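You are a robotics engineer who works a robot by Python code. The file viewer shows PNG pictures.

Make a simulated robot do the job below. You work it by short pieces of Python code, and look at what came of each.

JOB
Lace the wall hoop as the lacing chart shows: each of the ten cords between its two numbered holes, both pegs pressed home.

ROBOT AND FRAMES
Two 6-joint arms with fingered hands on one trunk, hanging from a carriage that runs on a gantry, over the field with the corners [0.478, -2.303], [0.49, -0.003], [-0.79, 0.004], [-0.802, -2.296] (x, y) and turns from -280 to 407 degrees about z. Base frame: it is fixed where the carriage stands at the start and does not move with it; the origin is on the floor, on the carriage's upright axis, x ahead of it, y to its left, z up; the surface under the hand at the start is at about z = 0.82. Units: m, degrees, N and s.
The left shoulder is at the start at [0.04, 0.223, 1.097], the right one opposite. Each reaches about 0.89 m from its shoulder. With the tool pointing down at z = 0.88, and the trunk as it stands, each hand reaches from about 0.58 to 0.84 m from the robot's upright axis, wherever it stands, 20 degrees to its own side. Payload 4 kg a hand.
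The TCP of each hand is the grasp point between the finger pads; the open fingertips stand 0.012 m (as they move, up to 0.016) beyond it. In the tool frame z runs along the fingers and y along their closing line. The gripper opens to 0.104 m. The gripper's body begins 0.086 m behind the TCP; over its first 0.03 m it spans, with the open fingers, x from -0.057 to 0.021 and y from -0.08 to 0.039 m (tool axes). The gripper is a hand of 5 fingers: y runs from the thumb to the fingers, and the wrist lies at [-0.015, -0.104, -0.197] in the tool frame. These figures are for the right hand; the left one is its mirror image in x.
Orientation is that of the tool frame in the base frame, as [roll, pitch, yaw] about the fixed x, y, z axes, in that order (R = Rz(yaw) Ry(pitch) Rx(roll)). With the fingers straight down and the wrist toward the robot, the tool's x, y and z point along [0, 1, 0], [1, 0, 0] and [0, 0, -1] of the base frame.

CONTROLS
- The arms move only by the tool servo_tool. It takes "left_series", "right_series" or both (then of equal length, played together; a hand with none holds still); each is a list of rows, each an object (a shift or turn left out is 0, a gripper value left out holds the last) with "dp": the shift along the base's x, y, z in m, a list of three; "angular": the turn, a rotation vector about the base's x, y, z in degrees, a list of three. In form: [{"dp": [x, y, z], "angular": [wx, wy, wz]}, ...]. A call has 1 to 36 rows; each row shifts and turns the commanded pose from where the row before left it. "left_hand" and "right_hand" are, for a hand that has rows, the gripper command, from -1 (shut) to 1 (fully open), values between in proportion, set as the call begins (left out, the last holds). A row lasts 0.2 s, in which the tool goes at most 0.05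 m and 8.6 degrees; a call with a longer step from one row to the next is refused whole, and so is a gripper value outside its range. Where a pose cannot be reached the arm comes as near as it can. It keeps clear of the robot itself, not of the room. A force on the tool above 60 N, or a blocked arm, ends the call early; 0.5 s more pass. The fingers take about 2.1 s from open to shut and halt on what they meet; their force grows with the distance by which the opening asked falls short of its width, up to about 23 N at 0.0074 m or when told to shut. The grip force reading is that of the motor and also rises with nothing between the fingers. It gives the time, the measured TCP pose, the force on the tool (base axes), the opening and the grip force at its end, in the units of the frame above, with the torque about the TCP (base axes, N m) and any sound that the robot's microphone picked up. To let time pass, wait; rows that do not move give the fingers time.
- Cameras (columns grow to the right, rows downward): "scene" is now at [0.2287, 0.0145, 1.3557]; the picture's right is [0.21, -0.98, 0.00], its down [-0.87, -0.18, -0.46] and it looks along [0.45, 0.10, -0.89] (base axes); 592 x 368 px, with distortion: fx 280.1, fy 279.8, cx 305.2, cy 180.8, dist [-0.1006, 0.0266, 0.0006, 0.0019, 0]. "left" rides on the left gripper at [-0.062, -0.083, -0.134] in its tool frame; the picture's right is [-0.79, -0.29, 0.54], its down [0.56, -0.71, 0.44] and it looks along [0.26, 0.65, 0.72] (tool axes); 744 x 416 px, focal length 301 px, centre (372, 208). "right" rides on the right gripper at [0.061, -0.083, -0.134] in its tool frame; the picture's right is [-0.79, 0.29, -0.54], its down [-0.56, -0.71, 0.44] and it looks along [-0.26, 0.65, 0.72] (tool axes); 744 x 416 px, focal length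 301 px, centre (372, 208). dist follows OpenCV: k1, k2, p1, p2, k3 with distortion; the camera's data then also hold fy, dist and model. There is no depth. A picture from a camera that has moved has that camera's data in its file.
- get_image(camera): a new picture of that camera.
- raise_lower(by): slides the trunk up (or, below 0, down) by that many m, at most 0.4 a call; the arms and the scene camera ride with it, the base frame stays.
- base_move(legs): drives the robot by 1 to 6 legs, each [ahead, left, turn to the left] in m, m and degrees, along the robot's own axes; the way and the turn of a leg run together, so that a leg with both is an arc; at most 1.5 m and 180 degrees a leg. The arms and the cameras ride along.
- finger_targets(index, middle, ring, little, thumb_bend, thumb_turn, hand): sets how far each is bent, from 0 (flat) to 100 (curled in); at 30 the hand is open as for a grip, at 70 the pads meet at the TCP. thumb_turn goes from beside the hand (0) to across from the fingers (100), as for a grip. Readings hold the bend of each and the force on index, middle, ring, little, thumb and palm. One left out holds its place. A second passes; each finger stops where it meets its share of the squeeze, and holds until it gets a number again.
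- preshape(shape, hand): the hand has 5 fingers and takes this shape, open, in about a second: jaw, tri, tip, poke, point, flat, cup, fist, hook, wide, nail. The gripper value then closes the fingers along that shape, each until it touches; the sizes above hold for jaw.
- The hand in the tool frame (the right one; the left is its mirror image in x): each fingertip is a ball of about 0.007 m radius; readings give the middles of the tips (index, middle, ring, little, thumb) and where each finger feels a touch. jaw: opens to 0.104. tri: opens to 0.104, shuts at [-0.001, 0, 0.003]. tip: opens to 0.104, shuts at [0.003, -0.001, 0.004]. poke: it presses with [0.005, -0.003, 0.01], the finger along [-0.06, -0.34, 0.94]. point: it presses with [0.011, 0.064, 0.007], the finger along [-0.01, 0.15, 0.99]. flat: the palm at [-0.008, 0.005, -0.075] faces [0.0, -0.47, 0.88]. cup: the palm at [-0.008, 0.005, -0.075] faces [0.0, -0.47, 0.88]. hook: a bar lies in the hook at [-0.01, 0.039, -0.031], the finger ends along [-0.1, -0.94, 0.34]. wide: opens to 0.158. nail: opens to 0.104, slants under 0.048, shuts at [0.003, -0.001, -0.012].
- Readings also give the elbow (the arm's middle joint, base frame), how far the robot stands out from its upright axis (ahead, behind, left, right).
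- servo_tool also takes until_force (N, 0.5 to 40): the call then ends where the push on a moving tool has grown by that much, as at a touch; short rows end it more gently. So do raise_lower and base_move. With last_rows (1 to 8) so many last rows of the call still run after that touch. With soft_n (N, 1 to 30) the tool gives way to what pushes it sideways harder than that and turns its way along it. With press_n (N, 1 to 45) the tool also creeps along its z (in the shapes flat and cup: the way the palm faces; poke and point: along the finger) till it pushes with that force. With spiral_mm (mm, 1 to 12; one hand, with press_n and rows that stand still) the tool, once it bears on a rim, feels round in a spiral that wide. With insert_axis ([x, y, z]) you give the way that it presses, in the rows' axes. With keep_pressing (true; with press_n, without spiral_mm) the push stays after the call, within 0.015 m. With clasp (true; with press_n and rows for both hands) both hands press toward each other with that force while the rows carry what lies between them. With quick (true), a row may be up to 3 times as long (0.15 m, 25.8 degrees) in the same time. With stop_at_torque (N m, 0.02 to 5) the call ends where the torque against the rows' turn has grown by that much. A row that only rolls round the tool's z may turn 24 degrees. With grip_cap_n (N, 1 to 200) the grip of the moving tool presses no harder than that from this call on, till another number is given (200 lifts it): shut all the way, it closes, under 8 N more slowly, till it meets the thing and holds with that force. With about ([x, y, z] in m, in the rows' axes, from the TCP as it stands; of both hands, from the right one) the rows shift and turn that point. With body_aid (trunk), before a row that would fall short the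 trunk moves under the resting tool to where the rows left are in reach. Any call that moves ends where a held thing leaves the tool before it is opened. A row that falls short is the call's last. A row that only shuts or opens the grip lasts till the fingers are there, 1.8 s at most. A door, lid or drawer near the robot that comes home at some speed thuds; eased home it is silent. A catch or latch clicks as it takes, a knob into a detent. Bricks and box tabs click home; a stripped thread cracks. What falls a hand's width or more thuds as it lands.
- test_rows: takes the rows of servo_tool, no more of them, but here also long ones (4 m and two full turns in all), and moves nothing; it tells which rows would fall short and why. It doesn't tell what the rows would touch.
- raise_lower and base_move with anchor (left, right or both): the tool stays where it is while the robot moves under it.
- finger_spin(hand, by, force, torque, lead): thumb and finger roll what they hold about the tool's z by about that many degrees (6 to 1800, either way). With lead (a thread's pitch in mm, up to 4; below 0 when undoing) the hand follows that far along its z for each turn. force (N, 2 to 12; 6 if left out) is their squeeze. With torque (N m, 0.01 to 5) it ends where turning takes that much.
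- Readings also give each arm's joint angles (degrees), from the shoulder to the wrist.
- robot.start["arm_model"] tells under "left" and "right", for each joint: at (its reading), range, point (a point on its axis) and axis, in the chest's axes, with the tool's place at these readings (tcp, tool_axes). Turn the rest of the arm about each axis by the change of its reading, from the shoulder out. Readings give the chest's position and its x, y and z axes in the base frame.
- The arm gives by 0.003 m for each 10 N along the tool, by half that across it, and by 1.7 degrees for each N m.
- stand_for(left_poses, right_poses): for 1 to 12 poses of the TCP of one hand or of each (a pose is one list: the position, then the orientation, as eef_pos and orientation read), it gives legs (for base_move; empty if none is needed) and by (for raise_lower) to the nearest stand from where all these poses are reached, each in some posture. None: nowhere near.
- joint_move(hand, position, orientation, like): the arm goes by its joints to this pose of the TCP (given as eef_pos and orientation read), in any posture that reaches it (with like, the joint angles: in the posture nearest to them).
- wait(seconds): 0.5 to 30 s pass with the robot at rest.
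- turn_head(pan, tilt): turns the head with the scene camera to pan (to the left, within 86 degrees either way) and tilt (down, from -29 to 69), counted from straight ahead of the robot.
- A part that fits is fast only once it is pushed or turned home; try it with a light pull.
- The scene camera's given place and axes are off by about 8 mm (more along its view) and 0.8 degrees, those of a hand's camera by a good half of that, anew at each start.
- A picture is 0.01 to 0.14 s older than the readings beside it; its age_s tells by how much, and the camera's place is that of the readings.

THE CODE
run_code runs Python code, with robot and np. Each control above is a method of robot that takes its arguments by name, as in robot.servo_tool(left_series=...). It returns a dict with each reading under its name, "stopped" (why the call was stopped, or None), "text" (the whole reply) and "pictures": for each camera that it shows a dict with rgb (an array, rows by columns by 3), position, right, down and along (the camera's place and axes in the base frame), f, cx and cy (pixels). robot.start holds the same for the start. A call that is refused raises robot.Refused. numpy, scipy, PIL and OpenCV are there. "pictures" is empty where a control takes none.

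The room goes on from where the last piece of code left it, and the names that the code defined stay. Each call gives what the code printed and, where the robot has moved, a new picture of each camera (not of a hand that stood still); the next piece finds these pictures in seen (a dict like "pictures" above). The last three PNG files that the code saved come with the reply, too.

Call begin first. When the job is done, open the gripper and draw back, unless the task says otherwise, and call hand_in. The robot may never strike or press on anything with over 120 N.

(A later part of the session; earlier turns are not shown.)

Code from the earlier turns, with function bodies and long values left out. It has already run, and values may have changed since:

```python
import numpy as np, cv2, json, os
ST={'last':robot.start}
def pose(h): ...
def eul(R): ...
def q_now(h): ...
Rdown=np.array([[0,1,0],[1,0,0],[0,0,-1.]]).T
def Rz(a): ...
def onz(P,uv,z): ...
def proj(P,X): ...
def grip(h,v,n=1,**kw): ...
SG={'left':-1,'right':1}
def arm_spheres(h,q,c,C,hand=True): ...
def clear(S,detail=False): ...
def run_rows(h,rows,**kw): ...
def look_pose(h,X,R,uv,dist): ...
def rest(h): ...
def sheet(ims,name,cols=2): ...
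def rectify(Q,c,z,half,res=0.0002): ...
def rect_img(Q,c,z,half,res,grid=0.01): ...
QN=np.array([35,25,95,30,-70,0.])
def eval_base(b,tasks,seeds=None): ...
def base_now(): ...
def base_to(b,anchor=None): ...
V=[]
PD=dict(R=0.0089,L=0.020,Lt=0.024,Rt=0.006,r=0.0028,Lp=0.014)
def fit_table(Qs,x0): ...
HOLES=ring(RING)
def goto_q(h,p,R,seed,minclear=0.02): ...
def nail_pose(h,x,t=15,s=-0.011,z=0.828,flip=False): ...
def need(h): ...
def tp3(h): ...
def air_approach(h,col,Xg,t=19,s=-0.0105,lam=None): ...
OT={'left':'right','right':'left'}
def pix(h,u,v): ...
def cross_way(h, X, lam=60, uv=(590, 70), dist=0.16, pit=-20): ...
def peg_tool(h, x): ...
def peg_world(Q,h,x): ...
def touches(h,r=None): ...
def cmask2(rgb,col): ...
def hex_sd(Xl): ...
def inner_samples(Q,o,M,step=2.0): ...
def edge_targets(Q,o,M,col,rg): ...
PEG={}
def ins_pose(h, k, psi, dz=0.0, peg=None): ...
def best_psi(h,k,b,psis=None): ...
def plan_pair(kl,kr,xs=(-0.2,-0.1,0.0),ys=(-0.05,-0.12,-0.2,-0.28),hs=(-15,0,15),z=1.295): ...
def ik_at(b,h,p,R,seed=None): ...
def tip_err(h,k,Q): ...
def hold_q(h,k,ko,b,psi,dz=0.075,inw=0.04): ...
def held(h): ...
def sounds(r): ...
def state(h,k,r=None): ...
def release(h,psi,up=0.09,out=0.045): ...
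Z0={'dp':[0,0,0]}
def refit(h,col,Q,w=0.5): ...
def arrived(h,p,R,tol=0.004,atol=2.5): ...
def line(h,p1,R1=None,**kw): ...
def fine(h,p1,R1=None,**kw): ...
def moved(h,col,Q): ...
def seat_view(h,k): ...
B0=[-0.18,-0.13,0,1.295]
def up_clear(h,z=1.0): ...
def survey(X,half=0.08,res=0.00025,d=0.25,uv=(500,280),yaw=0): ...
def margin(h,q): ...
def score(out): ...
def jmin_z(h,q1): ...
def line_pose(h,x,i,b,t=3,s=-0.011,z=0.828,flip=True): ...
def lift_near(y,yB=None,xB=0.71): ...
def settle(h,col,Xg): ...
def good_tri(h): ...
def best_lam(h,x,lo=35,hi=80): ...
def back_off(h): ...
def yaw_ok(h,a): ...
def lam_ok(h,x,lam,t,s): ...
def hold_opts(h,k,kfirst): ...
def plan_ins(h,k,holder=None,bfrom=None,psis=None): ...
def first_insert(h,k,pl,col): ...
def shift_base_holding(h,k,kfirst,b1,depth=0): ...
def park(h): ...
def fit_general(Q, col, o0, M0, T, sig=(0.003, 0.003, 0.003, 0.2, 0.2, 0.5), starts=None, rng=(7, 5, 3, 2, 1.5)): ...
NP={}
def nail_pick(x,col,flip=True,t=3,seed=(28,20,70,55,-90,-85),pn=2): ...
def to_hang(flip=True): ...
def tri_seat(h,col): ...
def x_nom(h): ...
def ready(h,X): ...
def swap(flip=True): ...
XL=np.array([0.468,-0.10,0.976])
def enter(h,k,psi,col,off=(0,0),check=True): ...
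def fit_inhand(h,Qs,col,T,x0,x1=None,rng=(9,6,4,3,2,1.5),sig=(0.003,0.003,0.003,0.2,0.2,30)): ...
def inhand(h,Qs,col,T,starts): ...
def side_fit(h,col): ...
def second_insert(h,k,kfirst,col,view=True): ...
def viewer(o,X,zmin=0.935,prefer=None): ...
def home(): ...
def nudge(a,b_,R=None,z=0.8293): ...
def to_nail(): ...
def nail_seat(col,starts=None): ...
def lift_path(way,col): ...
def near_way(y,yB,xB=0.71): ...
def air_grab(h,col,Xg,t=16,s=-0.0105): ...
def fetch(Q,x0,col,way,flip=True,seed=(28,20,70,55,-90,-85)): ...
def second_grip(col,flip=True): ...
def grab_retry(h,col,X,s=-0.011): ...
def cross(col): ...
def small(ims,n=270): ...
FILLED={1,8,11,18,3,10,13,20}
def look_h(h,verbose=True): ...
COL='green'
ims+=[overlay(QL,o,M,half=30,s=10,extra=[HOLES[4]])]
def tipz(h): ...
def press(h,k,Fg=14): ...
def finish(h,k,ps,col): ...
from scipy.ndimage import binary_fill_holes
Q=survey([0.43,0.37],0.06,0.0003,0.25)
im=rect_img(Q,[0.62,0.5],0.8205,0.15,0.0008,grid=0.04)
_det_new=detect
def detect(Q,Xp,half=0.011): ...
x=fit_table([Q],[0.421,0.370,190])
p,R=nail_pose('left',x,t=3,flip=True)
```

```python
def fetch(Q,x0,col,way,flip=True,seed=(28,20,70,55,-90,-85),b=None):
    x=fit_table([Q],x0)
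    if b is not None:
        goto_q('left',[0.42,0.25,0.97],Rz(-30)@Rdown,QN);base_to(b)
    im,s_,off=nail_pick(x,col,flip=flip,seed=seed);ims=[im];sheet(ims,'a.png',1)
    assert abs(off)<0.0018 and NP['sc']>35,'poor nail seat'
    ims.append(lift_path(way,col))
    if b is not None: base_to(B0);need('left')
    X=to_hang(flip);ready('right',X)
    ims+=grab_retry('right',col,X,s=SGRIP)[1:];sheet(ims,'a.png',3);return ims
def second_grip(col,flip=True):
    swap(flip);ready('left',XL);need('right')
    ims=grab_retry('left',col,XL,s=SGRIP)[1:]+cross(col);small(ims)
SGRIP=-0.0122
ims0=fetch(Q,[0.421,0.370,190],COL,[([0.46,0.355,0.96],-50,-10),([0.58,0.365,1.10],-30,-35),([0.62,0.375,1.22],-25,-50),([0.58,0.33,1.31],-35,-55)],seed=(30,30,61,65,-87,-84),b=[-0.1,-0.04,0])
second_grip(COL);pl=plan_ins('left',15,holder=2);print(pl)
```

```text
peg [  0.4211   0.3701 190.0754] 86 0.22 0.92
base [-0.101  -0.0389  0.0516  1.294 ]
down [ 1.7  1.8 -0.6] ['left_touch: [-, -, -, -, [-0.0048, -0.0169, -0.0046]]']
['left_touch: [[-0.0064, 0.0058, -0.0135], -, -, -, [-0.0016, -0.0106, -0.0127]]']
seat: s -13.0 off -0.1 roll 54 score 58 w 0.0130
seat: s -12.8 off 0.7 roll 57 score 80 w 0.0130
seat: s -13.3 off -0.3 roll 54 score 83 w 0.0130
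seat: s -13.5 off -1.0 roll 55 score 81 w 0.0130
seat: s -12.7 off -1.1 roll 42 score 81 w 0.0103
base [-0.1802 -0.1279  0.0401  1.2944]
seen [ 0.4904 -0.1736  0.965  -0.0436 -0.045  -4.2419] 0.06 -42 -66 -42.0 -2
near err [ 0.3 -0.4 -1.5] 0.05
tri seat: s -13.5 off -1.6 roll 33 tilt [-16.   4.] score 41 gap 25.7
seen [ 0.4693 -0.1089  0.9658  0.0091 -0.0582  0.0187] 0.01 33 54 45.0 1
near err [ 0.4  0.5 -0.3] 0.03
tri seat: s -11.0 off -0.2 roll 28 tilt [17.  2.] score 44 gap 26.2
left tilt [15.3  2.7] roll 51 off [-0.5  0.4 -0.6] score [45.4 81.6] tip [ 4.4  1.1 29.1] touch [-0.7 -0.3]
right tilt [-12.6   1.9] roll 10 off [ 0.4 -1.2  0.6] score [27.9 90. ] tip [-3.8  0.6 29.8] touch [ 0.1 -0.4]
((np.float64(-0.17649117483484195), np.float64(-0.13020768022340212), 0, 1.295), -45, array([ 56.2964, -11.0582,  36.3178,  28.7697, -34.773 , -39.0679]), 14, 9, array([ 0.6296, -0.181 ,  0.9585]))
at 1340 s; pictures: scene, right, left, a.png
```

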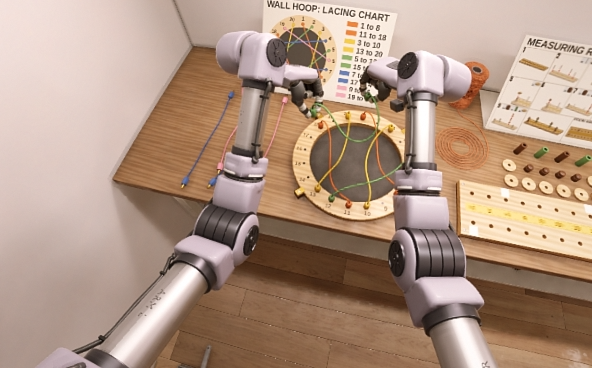

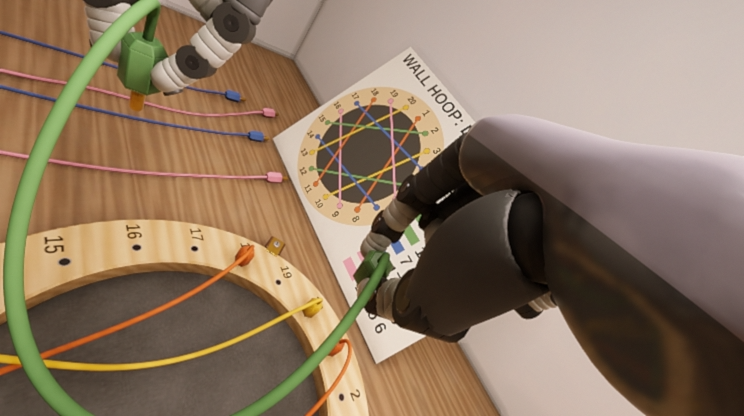

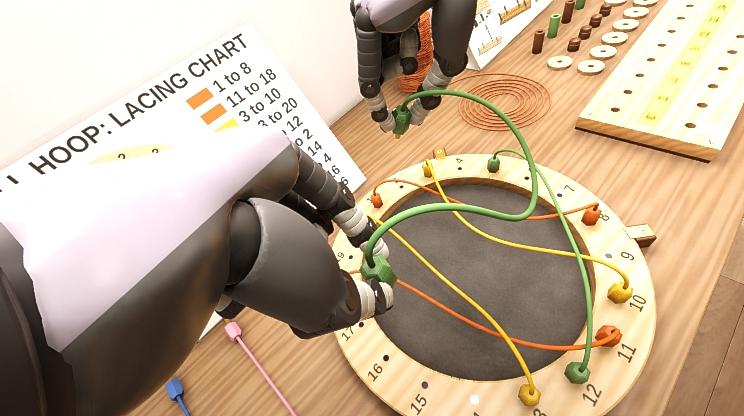

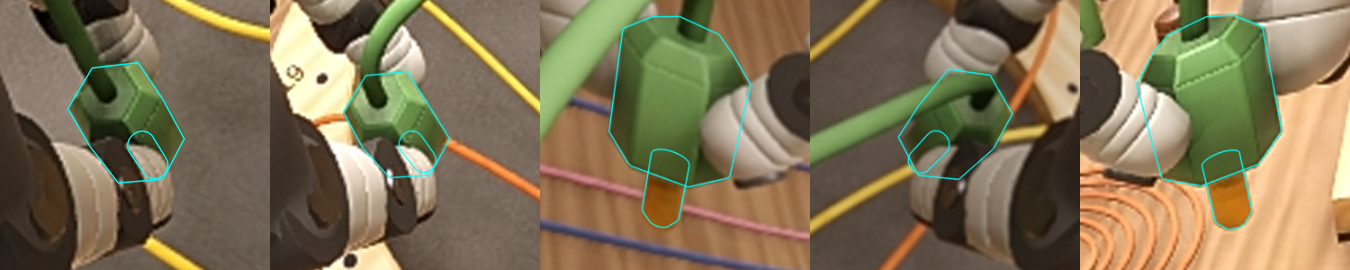

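```python
ims=first_insert('left',15,pl,COL)[1:]; ims+=second_insert('right',2,15,COL); small(ims)
```

```text
base [-0.1803 -0.128   0.0401  1.2944]
pnp [2, 6] [0.4 0.1 0.1] rms 0.04
own-view tip change [-0.6 -0.4  0.1] [43.7]
align [[0.4, -0.3, 3.1]]
tip [ 0.2 -0.4 -3.2] F [0.2, -0.8, -0.2] mean [-0.07, -0.16, -0.2] ff [8.4, 0.0, 8.2] []
tip [ 1.  -0.1 -8.3] F [0.3, -0.1, 2.5] mean [-0.68, -0.16, 2.38] ff [8.6, 0.0, 8.8] []
push [4.6, 6.7, 8.4, 10.1, 6.2] snap tip [  0.6  -0.2 -15.3]
pull [1.14, -0.09, -1.85] None
released [0.6, 0.0, -0.3] [] []
[-0.036 -0.023  0.     1.295] 15 17
base [-0.0362 -0.0242  0.0458  1.2943]
no view
pnp [2, 19] [0.3 0.3 0.8] rms 0.04
own-view tip change [-0.1  0.6  0. ] [26.6]
align [[0.9, 0.5, 2.1], [0.1, -0.2, 1.8]]
tip [ 0.2 -0.1 -1.6] F [-0.6, 0.4, 2.1] mean [-0.07, 0.38, 2.16] ff [7.4, 0.1, 7.7] []
tip [ 1.  -0.5 -5.8] F [-0.4, 0.8, 5.5] mean [-1.17, 0.51, 5.4] ff [7.7, 0.1, 8.3] []
STOPPED stopped in row 4 (right hand): the held thing left the tool; the commanded pose is now the measured one
push [7.9, 9.1, 12.2, 5.7, 7.7, 3.9] None tip [ -1.7   0.2 -19.3]
Traceback (most recent call last):
  File "code118", line 1, in <module>
    ims=first_insert('left',15,pl,COL)[1:]; ims+=second_insert('right',2,15,COL); small(ims)
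                                                 ~~~~~~~~~~~~~^^^^^^^^^^^^^^^^^^
  File "code104", line 56, in second_insert
    enter(h,k,ps,col);press(h,k);release(h,ps,out=0.03)
                      ~~~~~^^^^^
  File "code114", line 18, in press
    if not snapped: raise Exception('no snap')
                    ^^^^^^^^^^^^^^^^^^^^^^^^^^
Exception: no snap
at 1387 s; pictures: scene, right, left
```

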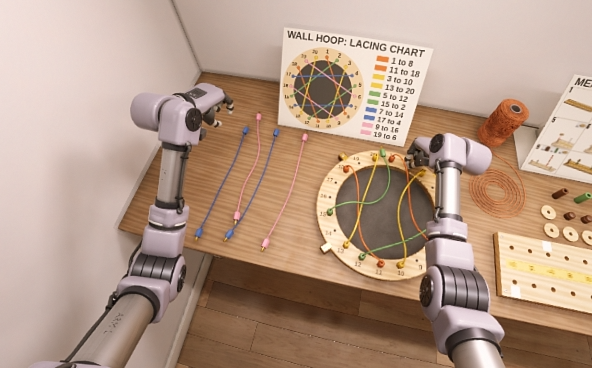

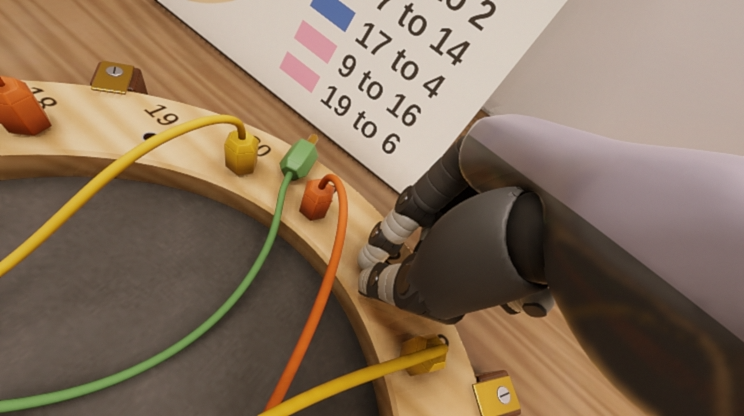

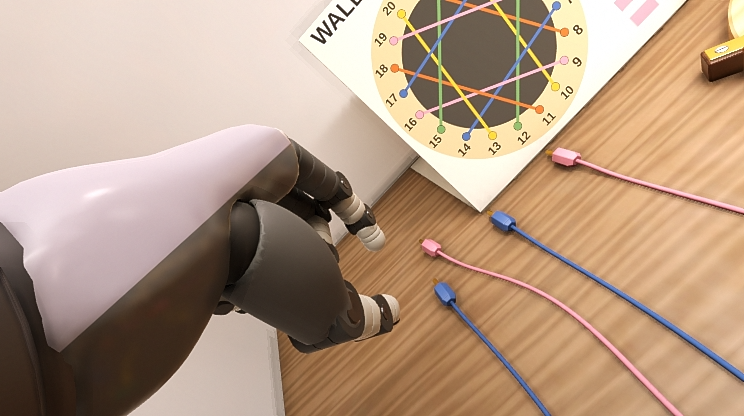

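```python
import inspect
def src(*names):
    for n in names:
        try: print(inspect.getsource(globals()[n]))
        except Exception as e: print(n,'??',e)
fn=[k for k,v in globals().items() if inspect.isfunction(v) and v.__module__ in (None,'__main__',globals().get('__name__'))]
print(fn)
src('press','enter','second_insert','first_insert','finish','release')
```

```text
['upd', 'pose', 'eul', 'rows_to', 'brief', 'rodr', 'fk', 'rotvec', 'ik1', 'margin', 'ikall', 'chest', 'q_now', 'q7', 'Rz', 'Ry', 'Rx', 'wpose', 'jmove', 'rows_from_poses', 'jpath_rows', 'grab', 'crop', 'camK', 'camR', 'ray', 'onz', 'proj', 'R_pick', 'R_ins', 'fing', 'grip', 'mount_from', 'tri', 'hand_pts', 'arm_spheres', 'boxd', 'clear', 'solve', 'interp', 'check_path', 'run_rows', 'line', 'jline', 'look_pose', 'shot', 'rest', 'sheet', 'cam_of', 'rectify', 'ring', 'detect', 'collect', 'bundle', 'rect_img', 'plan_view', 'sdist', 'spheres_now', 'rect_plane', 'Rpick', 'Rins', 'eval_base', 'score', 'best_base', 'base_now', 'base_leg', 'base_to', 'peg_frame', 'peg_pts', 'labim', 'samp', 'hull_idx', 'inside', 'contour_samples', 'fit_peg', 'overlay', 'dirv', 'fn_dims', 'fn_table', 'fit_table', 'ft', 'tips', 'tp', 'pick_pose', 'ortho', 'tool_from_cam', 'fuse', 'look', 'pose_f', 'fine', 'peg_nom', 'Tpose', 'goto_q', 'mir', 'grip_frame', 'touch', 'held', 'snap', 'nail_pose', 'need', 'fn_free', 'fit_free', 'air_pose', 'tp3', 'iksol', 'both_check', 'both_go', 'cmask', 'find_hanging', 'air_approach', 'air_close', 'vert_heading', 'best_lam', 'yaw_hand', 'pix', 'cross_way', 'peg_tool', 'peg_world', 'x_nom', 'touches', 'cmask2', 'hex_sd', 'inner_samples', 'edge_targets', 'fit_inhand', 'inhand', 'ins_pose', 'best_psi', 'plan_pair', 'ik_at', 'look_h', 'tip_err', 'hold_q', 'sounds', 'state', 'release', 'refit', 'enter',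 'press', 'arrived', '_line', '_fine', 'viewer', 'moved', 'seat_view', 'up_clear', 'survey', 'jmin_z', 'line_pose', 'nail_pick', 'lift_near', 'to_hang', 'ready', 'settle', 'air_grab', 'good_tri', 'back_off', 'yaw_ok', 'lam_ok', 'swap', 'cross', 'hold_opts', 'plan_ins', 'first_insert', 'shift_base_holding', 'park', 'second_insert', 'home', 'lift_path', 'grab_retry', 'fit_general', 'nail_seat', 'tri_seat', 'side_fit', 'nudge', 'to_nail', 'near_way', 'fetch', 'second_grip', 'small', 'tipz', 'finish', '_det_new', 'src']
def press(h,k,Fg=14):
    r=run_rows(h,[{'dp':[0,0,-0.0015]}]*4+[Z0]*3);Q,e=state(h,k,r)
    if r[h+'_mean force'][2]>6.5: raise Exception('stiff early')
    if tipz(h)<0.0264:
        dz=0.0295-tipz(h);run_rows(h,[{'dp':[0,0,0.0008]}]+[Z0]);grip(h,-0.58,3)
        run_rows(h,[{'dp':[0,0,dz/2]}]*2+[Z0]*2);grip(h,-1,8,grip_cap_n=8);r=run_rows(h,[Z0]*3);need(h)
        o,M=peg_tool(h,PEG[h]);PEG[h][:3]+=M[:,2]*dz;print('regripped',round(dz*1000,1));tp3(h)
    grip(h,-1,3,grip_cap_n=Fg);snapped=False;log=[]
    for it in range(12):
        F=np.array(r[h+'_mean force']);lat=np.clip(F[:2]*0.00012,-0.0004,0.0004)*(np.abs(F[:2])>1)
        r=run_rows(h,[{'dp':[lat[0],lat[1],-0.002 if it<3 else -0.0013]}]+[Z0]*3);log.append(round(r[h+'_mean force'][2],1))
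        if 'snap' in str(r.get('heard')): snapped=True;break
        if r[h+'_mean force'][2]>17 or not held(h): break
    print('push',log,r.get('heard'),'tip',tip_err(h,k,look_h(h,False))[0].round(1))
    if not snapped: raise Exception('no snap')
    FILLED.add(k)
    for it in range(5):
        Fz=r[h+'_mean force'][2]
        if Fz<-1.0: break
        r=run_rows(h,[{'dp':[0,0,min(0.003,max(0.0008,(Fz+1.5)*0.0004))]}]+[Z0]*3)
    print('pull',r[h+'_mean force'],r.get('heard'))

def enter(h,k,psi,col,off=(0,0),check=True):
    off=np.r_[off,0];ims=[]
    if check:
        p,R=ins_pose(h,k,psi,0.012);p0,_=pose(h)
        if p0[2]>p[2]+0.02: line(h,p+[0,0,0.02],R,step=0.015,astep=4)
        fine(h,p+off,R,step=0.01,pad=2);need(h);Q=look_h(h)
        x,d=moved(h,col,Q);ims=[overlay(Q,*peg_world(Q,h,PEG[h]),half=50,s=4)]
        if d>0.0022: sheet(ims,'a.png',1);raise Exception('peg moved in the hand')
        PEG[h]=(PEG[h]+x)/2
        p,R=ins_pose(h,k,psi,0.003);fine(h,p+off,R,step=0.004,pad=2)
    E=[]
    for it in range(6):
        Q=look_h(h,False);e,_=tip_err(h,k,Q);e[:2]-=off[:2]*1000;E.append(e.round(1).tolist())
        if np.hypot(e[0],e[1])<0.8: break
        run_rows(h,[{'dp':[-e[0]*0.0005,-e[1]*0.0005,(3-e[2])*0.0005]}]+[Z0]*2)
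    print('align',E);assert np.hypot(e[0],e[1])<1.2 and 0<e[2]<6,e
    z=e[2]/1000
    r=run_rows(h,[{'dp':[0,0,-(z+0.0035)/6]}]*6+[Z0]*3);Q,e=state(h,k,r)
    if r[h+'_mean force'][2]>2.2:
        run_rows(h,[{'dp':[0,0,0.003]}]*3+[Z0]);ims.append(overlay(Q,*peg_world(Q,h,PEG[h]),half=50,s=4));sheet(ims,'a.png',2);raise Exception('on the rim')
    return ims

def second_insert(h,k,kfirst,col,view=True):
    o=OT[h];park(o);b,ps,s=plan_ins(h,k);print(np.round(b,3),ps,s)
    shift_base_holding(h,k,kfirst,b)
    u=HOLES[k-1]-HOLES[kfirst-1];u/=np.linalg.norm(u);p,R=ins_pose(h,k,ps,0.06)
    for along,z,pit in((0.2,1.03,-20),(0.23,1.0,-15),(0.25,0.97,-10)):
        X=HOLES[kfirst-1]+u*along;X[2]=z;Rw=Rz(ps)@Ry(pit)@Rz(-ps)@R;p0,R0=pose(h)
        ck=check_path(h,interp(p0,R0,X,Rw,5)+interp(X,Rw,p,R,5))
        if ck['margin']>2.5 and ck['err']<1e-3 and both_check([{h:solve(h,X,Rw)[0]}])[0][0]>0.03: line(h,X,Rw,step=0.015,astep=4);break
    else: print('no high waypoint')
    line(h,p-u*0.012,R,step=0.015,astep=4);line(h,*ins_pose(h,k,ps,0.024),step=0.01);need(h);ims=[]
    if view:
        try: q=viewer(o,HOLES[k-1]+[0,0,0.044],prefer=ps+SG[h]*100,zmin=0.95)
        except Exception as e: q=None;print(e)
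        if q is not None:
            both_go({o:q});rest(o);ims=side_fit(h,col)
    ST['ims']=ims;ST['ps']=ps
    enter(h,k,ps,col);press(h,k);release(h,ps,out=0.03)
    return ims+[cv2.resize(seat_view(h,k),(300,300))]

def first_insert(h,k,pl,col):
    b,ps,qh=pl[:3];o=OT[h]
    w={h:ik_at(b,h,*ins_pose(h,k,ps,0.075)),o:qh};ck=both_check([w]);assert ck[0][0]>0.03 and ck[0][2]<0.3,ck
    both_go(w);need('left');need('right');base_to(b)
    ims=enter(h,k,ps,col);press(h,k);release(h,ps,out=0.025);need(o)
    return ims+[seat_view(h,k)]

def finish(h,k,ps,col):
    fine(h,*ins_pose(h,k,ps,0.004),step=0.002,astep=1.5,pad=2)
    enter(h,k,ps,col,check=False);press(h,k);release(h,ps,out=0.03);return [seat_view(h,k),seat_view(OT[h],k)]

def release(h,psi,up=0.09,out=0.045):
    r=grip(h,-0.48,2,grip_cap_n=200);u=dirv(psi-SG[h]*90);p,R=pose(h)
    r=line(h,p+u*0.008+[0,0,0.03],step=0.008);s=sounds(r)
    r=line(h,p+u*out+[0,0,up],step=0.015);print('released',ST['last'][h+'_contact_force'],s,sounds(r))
at 1387 s; pictures: none, as the robot has not moved
```

```python
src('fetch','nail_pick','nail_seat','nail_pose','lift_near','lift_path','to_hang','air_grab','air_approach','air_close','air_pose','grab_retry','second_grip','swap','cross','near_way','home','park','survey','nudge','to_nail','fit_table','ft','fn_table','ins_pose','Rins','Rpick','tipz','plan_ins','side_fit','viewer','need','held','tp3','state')
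for h in('left','right'): print(h,pose(h)[0],eul(pose(h)[1]),q_now(h))
print(base_now(), SG, ST.keys())
```

```text
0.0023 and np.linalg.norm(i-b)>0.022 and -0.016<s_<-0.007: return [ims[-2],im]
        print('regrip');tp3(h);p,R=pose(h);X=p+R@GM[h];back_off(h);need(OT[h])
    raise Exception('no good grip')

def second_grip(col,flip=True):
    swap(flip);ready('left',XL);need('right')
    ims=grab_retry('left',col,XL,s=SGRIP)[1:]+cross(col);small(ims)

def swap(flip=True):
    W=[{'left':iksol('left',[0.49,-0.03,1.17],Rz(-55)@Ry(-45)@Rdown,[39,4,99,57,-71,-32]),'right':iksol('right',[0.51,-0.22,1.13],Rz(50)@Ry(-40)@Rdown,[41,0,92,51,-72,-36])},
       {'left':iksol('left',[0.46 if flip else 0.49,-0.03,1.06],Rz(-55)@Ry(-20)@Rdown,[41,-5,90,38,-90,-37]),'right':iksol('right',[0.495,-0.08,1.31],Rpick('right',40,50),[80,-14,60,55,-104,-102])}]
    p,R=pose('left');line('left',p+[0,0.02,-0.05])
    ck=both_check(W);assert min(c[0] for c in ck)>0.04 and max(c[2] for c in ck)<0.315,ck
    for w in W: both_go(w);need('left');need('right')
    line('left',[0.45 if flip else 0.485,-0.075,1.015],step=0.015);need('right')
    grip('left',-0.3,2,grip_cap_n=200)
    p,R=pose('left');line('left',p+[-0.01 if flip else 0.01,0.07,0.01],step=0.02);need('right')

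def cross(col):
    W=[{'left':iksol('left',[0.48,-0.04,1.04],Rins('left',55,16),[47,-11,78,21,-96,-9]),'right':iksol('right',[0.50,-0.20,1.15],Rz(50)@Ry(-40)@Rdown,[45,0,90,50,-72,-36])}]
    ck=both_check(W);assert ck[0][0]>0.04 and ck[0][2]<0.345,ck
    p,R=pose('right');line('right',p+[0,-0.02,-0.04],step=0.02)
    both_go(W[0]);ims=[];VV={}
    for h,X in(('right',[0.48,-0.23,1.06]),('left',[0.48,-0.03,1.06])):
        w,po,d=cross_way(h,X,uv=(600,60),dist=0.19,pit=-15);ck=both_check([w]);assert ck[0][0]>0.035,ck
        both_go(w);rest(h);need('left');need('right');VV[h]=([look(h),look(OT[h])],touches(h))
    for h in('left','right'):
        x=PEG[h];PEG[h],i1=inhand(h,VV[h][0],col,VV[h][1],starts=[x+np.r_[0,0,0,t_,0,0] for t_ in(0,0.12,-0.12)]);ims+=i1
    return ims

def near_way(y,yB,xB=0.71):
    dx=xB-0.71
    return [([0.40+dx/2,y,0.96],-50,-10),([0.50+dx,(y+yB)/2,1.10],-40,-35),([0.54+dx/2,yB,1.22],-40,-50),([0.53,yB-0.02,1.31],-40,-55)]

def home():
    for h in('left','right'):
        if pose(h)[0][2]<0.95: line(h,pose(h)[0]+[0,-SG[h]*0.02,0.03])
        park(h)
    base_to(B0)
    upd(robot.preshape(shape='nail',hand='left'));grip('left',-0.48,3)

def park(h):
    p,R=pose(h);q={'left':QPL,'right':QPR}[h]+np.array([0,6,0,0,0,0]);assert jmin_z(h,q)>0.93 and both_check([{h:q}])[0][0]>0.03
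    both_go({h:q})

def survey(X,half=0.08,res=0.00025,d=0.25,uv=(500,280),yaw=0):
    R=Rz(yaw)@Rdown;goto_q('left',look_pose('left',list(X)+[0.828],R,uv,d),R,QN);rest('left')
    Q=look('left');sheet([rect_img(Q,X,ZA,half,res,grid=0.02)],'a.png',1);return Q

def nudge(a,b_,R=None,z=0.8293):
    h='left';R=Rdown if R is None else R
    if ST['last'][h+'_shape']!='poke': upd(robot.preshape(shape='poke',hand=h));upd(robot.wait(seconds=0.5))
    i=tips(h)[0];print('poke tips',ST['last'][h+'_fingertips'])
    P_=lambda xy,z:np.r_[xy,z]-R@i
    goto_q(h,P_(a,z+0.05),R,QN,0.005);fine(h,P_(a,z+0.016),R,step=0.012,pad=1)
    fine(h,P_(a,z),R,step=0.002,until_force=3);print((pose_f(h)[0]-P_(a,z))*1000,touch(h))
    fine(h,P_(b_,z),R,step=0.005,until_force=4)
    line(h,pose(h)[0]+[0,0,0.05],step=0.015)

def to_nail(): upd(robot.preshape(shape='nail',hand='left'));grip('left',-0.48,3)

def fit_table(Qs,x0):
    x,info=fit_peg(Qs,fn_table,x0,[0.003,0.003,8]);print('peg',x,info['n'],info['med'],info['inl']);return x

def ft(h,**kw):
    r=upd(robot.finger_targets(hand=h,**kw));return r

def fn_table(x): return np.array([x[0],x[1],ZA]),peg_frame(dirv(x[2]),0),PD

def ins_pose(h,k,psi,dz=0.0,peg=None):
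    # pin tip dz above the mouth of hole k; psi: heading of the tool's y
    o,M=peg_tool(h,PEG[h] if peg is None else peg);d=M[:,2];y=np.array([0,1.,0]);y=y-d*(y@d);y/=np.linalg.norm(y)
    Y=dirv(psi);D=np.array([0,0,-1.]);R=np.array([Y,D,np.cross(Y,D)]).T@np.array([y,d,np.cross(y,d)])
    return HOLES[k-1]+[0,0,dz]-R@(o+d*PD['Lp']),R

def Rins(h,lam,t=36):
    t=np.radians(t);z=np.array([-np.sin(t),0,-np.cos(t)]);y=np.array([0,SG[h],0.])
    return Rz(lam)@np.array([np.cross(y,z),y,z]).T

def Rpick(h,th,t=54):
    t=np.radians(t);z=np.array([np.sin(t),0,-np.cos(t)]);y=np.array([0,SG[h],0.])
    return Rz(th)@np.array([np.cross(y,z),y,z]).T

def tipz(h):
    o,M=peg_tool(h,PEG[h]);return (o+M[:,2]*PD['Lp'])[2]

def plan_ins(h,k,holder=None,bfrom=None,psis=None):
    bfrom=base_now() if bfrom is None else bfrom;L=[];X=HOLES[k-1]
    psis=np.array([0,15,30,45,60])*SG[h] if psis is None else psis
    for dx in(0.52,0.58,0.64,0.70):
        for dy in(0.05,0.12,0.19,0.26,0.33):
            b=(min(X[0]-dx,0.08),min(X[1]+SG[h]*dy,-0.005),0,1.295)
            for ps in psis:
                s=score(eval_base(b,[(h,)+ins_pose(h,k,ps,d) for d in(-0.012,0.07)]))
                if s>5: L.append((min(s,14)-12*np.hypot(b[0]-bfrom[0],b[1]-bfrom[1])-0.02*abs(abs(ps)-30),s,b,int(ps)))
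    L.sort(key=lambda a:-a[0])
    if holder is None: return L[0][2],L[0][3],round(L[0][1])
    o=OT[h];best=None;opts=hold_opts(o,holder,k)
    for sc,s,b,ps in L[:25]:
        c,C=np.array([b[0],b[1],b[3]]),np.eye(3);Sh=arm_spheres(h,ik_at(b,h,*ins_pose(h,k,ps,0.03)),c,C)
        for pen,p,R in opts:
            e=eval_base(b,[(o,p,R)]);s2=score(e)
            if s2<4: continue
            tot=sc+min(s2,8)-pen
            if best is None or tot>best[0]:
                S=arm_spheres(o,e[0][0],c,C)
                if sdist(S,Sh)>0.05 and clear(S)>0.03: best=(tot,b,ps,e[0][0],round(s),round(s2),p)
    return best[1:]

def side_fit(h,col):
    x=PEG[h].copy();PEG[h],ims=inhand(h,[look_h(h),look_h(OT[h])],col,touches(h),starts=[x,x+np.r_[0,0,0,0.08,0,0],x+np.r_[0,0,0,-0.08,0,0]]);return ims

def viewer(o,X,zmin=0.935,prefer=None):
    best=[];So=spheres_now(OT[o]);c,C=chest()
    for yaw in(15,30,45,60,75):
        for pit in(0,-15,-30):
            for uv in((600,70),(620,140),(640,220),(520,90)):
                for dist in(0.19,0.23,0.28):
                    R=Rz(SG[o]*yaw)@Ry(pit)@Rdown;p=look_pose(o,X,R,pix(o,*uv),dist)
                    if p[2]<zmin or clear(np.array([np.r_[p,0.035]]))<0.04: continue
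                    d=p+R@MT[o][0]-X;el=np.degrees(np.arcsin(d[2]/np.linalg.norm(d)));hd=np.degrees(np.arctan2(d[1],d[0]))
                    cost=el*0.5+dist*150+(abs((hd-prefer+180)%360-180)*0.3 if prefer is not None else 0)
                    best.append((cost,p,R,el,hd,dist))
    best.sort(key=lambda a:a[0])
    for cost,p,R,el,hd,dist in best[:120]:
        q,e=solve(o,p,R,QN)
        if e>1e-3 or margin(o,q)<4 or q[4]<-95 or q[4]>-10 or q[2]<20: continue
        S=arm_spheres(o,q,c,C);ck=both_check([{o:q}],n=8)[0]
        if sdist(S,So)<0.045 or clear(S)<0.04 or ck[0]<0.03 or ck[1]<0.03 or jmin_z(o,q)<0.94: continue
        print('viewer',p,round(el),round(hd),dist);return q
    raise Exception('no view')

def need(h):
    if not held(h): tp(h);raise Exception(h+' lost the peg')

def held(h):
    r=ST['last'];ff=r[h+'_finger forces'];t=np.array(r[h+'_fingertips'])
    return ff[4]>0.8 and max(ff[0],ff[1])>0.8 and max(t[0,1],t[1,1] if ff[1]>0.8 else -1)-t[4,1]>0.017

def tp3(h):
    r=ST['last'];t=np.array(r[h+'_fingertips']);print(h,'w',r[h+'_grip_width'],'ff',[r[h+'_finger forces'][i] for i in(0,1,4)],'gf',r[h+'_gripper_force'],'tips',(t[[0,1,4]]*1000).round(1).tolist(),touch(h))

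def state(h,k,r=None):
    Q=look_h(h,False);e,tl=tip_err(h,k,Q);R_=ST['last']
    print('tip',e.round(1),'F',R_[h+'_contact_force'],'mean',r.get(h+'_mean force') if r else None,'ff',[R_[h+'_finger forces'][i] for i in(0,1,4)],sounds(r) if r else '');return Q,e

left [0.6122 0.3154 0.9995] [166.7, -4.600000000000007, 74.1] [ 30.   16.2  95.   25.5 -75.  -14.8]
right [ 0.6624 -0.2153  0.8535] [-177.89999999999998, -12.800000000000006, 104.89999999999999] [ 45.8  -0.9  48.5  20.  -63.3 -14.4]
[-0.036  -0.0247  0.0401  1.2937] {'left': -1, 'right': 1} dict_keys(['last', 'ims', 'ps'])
at 1387 s; pictures: none, as the robot has not moved
```

```python
tp3('right')
p,R=pose('right');line('right',p+[0,0,0.035],step=0.01);print(ST['last']['right_contact_force'])
grip('right',-0.48,2,grip_cap_n=200)
Xp=np.array([0.675,-0.142,0.851])
line('right',p+[-0.01,-0.01,0.07],step=0.015);rest('right')
Q=look_h('right');sheet([rect_img(Q,Xp[:2],0.851,0.06,0.0002,grid=0.02)],'a.png',1)
print(HOLES[[18,19,0,1,2]])
```

```text
right w 0.0 ff [0.0, 0.1, 0.7] gf 7.9 tips [[6.1, 4.6, 4.1], [-10.2, -4.6, -47.5], [-0.2, -7.5, 2.9]] ['right_touch: [-, -, -, -, [-0.0024, -0.005, 0.0079]]']
[0.2, 0.4, 0.6]
pnp [2, 19] [ 0.1  0.2 -0. ] rms 0.09
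[[ 0.6421 -0.0695  0.843 ]
 [ 0.6646 -0.1143  0.843 ]
 [ 0.6721 -0.1638  0.843 ]
 [ 0.6639 -0.2132  0.843 ]
 [ 0.6409 -0.2577  0.843 ]]
at 1392 s; pictures: scene, right, a.png
```

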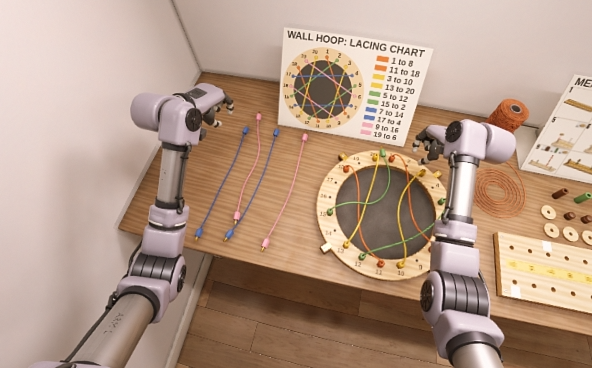

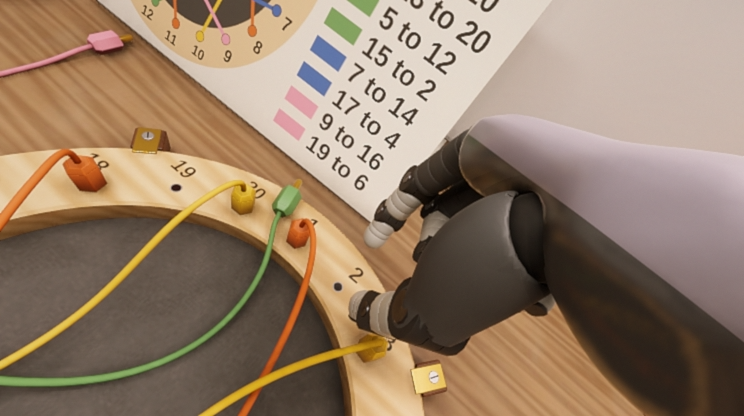

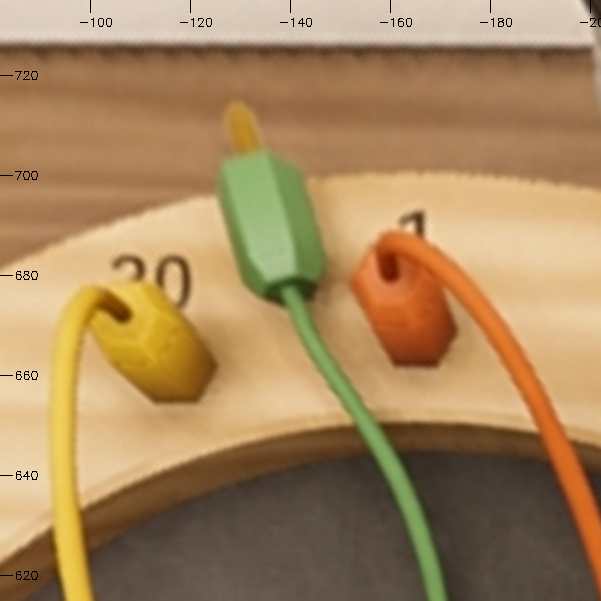

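```python
park('right');base_to(B0)
print(ST['last']['left_shape'],HOLES[14])
V=[]
for X,uv,d in(([0.47,-0.07],(520,330),0.22),([0.47,-0.07],(520,90),0.22)):
    R=Rdown;p=look_pose('left',list(X)+[0.85],R,uv,d);print(p)
    if p[2]<0.93: d+=0.06;p=look_pose('left',list(X)+[0.85],R,uv,d);print(p)
    goto_q('left',p,R,QN);rest('left');V.append(look_h('left'));print(V[-1]['position'])
sheet([rect_img(Q,[0.5,-0.1],0.845,0.12,0.0004,grid=0.02) for Q in V],'a.png',2)
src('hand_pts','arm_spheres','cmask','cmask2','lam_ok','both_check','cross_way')
```

```text
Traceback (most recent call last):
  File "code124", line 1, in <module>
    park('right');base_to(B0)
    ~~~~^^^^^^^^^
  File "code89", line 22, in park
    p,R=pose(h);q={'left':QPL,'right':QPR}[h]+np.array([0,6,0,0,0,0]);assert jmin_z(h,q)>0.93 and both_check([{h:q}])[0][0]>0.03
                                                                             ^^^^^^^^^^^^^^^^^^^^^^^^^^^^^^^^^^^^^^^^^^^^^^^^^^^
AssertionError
at 1392 s; pictures: none, as the robot has not moved
```

```python
line('right',pose('right')[0]+[-0.01,-0.01,0.04],step=0.015)
park('right');base_to(B0)
print(ST['last']['left_shape'],HOLES[14])
V=[]
for X,uv,d in(([0.47,-0.07],(520,330),0.22),([0.47,-0.07],(520,90),0.22)):
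    R=Rdown;p=look_pose('left',list(X)+[0.85],R,uv,d);print(p)
    if p[2]<0.93: d+=0.06;p=look_pose('left',list(X)+[0.85],R,uv,d);print(p)
    goto_q('left',p,R,QN);rest('left');V.append(look_h('left'));print(V[-1]['position'])
sheet([rect_img(Q,[0.5,-0.1],0.845,0.12,0.0004,grid=0.02) for Q in V],'a.png',2)
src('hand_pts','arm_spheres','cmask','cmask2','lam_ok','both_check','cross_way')
```

```text
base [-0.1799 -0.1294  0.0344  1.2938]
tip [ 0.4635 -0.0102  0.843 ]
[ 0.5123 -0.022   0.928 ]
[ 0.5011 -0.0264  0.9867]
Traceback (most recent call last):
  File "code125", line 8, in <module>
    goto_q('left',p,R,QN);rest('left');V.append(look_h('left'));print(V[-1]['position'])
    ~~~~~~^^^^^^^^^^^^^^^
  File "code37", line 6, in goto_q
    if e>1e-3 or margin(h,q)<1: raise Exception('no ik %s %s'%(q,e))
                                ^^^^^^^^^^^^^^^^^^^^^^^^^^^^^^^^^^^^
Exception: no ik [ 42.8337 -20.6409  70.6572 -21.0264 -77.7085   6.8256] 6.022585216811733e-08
at 1397 s; pictures: scene, right, left
```

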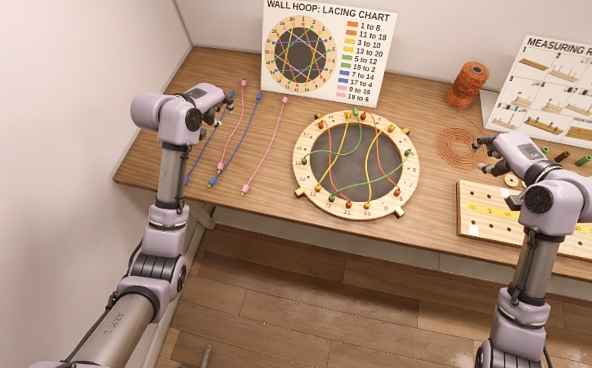

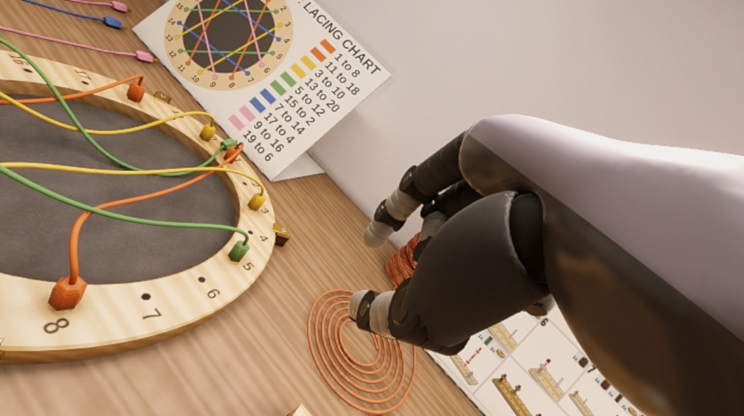

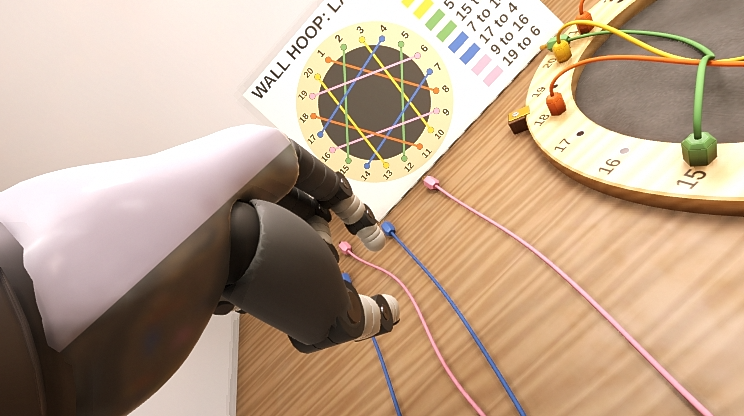

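```python
V=[]
for X,uv,d in(([0.47,-0.07],(520,330),0.28),([0.47,-0.07],(560,90),0.24)):
    R=Rz(-30)@Rdown;p=look_pose('left',list(X)+[0.85],R,uv,d);print(p)
    assert p[2]>0.925
    goto_q('left',p,R,QN);rest('left');V.append(look_h('left'));print(V[-1]['position'])
V.append(look_h('right'))
sheet([rect_img(Q,[0.5,-0.1],0.845,0.12,0.0004,grid=0.02) for Q in V[:2]],'a.png',2)
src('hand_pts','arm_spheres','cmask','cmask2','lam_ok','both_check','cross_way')
```

```text
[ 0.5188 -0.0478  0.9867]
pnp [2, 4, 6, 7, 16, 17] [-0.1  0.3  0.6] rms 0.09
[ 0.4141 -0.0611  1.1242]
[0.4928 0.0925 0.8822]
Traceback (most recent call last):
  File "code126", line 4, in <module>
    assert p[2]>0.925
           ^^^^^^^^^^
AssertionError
at 1399 s; pictures: scene, left
```

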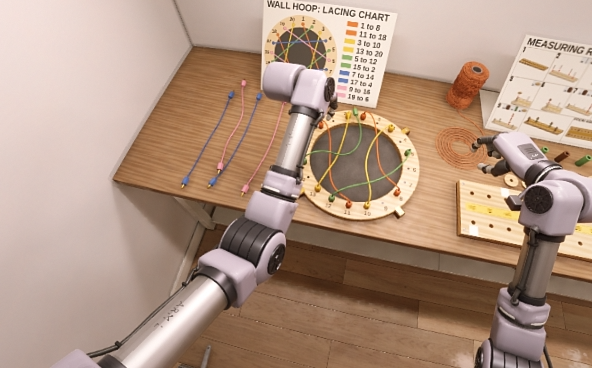

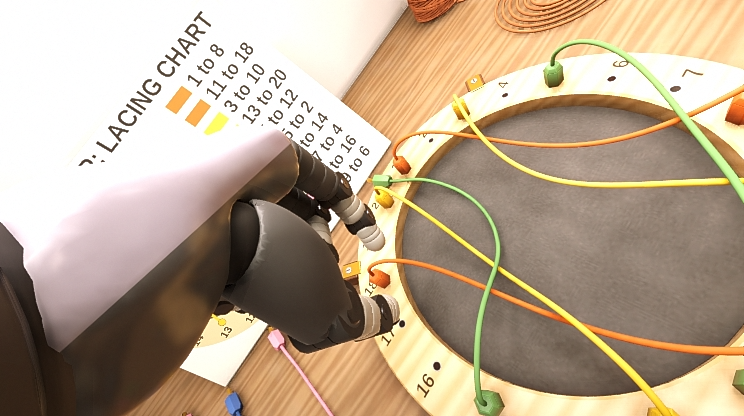

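```python
R=Rz(-30)@Rdown
goto_q('left',[0.60,0.0,0.96],R,QN);rest('left');V.append(look_h('left'));print(V[-1]['position'])
goto_q('left',[0.46,0.02,0.95],R,QN);rest('left');V.append(look_h('left'));print(V[-1]['position'])
V.append(look_h('right'));print(V[-1]['position'])
sheet([rect_img(Q,[0.53,-0.09],0.86,0.12,0.0006,grid=0.02) for Q in V[:4]],'a.png',2)
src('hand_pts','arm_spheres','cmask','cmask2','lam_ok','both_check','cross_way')
```

```text
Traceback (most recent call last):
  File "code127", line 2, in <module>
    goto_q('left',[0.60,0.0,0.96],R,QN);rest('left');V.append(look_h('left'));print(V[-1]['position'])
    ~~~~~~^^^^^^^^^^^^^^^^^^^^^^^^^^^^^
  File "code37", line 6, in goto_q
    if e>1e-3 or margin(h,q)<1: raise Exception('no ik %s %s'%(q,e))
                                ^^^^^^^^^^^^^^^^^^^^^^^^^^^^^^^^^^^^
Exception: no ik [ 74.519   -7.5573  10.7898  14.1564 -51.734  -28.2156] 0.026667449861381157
at 1399 s; pictures: none, as the robot has not moved
```

```python
R=Rz(-30)@Rdown
goto_q('left',[0.54,0.06,0.96],R,QN);rest('left');V.append(look_h('left'));print(V[-1]['position'])
goto_q('left',[0.44,0.02,0.95],R,QN);rest('left');V.append(look_h('left'));print(V[-1]['position'])
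V.append(look_h('right'));print(V[-1]['position'])
sheet([rect_img(Q,[0.53,-0.09],0.86,0.12,0.0006,grid=0.02) for Q in V[:4]],'a.png',2)
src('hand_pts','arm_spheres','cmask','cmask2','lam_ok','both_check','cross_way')
```

```text
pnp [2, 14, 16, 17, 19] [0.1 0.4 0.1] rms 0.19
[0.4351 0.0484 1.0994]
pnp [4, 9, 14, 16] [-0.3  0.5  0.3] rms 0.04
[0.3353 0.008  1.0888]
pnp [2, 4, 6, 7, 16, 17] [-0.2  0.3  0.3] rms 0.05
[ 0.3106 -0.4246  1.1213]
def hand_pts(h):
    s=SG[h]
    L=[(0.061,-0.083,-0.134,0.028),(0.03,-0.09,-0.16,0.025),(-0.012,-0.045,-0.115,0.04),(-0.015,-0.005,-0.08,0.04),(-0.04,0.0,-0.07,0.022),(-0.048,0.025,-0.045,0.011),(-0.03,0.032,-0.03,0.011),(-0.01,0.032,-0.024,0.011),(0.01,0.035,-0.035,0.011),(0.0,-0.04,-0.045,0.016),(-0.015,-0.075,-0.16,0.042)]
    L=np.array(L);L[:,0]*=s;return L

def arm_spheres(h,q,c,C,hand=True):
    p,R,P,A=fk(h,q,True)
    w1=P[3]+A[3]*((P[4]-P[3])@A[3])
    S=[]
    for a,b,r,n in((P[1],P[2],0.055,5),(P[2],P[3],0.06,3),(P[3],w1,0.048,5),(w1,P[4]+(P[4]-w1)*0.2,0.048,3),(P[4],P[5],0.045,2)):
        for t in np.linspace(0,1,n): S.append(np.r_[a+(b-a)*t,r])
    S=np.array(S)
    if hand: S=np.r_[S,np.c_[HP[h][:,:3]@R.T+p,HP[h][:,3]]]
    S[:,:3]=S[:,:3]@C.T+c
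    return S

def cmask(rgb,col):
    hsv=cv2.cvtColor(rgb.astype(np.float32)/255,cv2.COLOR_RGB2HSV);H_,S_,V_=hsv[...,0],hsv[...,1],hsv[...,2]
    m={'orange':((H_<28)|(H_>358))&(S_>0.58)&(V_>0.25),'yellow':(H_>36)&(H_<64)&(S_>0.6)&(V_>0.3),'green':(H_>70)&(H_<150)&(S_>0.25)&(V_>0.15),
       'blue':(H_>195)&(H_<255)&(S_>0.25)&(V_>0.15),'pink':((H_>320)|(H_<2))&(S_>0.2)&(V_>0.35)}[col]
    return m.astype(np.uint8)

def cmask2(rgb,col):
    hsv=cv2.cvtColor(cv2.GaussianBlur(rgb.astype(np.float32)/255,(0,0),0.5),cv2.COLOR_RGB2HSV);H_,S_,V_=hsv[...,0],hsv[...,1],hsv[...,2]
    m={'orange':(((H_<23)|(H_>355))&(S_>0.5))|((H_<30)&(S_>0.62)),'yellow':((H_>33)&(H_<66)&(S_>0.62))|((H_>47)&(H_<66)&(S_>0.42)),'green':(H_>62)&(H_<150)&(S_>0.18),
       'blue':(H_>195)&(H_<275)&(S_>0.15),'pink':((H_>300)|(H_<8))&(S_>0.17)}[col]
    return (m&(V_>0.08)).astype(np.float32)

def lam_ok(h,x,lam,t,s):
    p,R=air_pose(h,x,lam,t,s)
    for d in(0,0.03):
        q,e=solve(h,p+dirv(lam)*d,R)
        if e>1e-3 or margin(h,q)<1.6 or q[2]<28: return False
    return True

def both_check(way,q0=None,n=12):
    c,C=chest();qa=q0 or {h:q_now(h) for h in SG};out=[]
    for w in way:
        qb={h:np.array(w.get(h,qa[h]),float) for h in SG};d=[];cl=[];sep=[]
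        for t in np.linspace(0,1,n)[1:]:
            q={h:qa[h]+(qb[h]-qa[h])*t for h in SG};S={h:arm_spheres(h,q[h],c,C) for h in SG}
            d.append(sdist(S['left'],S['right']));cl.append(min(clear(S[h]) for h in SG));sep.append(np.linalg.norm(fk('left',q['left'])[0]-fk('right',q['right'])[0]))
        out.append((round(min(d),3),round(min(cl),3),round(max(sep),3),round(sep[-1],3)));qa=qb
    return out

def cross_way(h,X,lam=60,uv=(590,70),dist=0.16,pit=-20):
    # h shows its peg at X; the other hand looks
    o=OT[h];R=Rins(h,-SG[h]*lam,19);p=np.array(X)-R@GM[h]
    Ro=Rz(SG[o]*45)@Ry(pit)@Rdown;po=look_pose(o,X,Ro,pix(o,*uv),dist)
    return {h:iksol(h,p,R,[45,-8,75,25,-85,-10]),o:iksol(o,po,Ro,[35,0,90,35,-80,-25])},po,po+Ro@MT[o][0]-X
at 1404 s; pictures: scene, left, a.png
```

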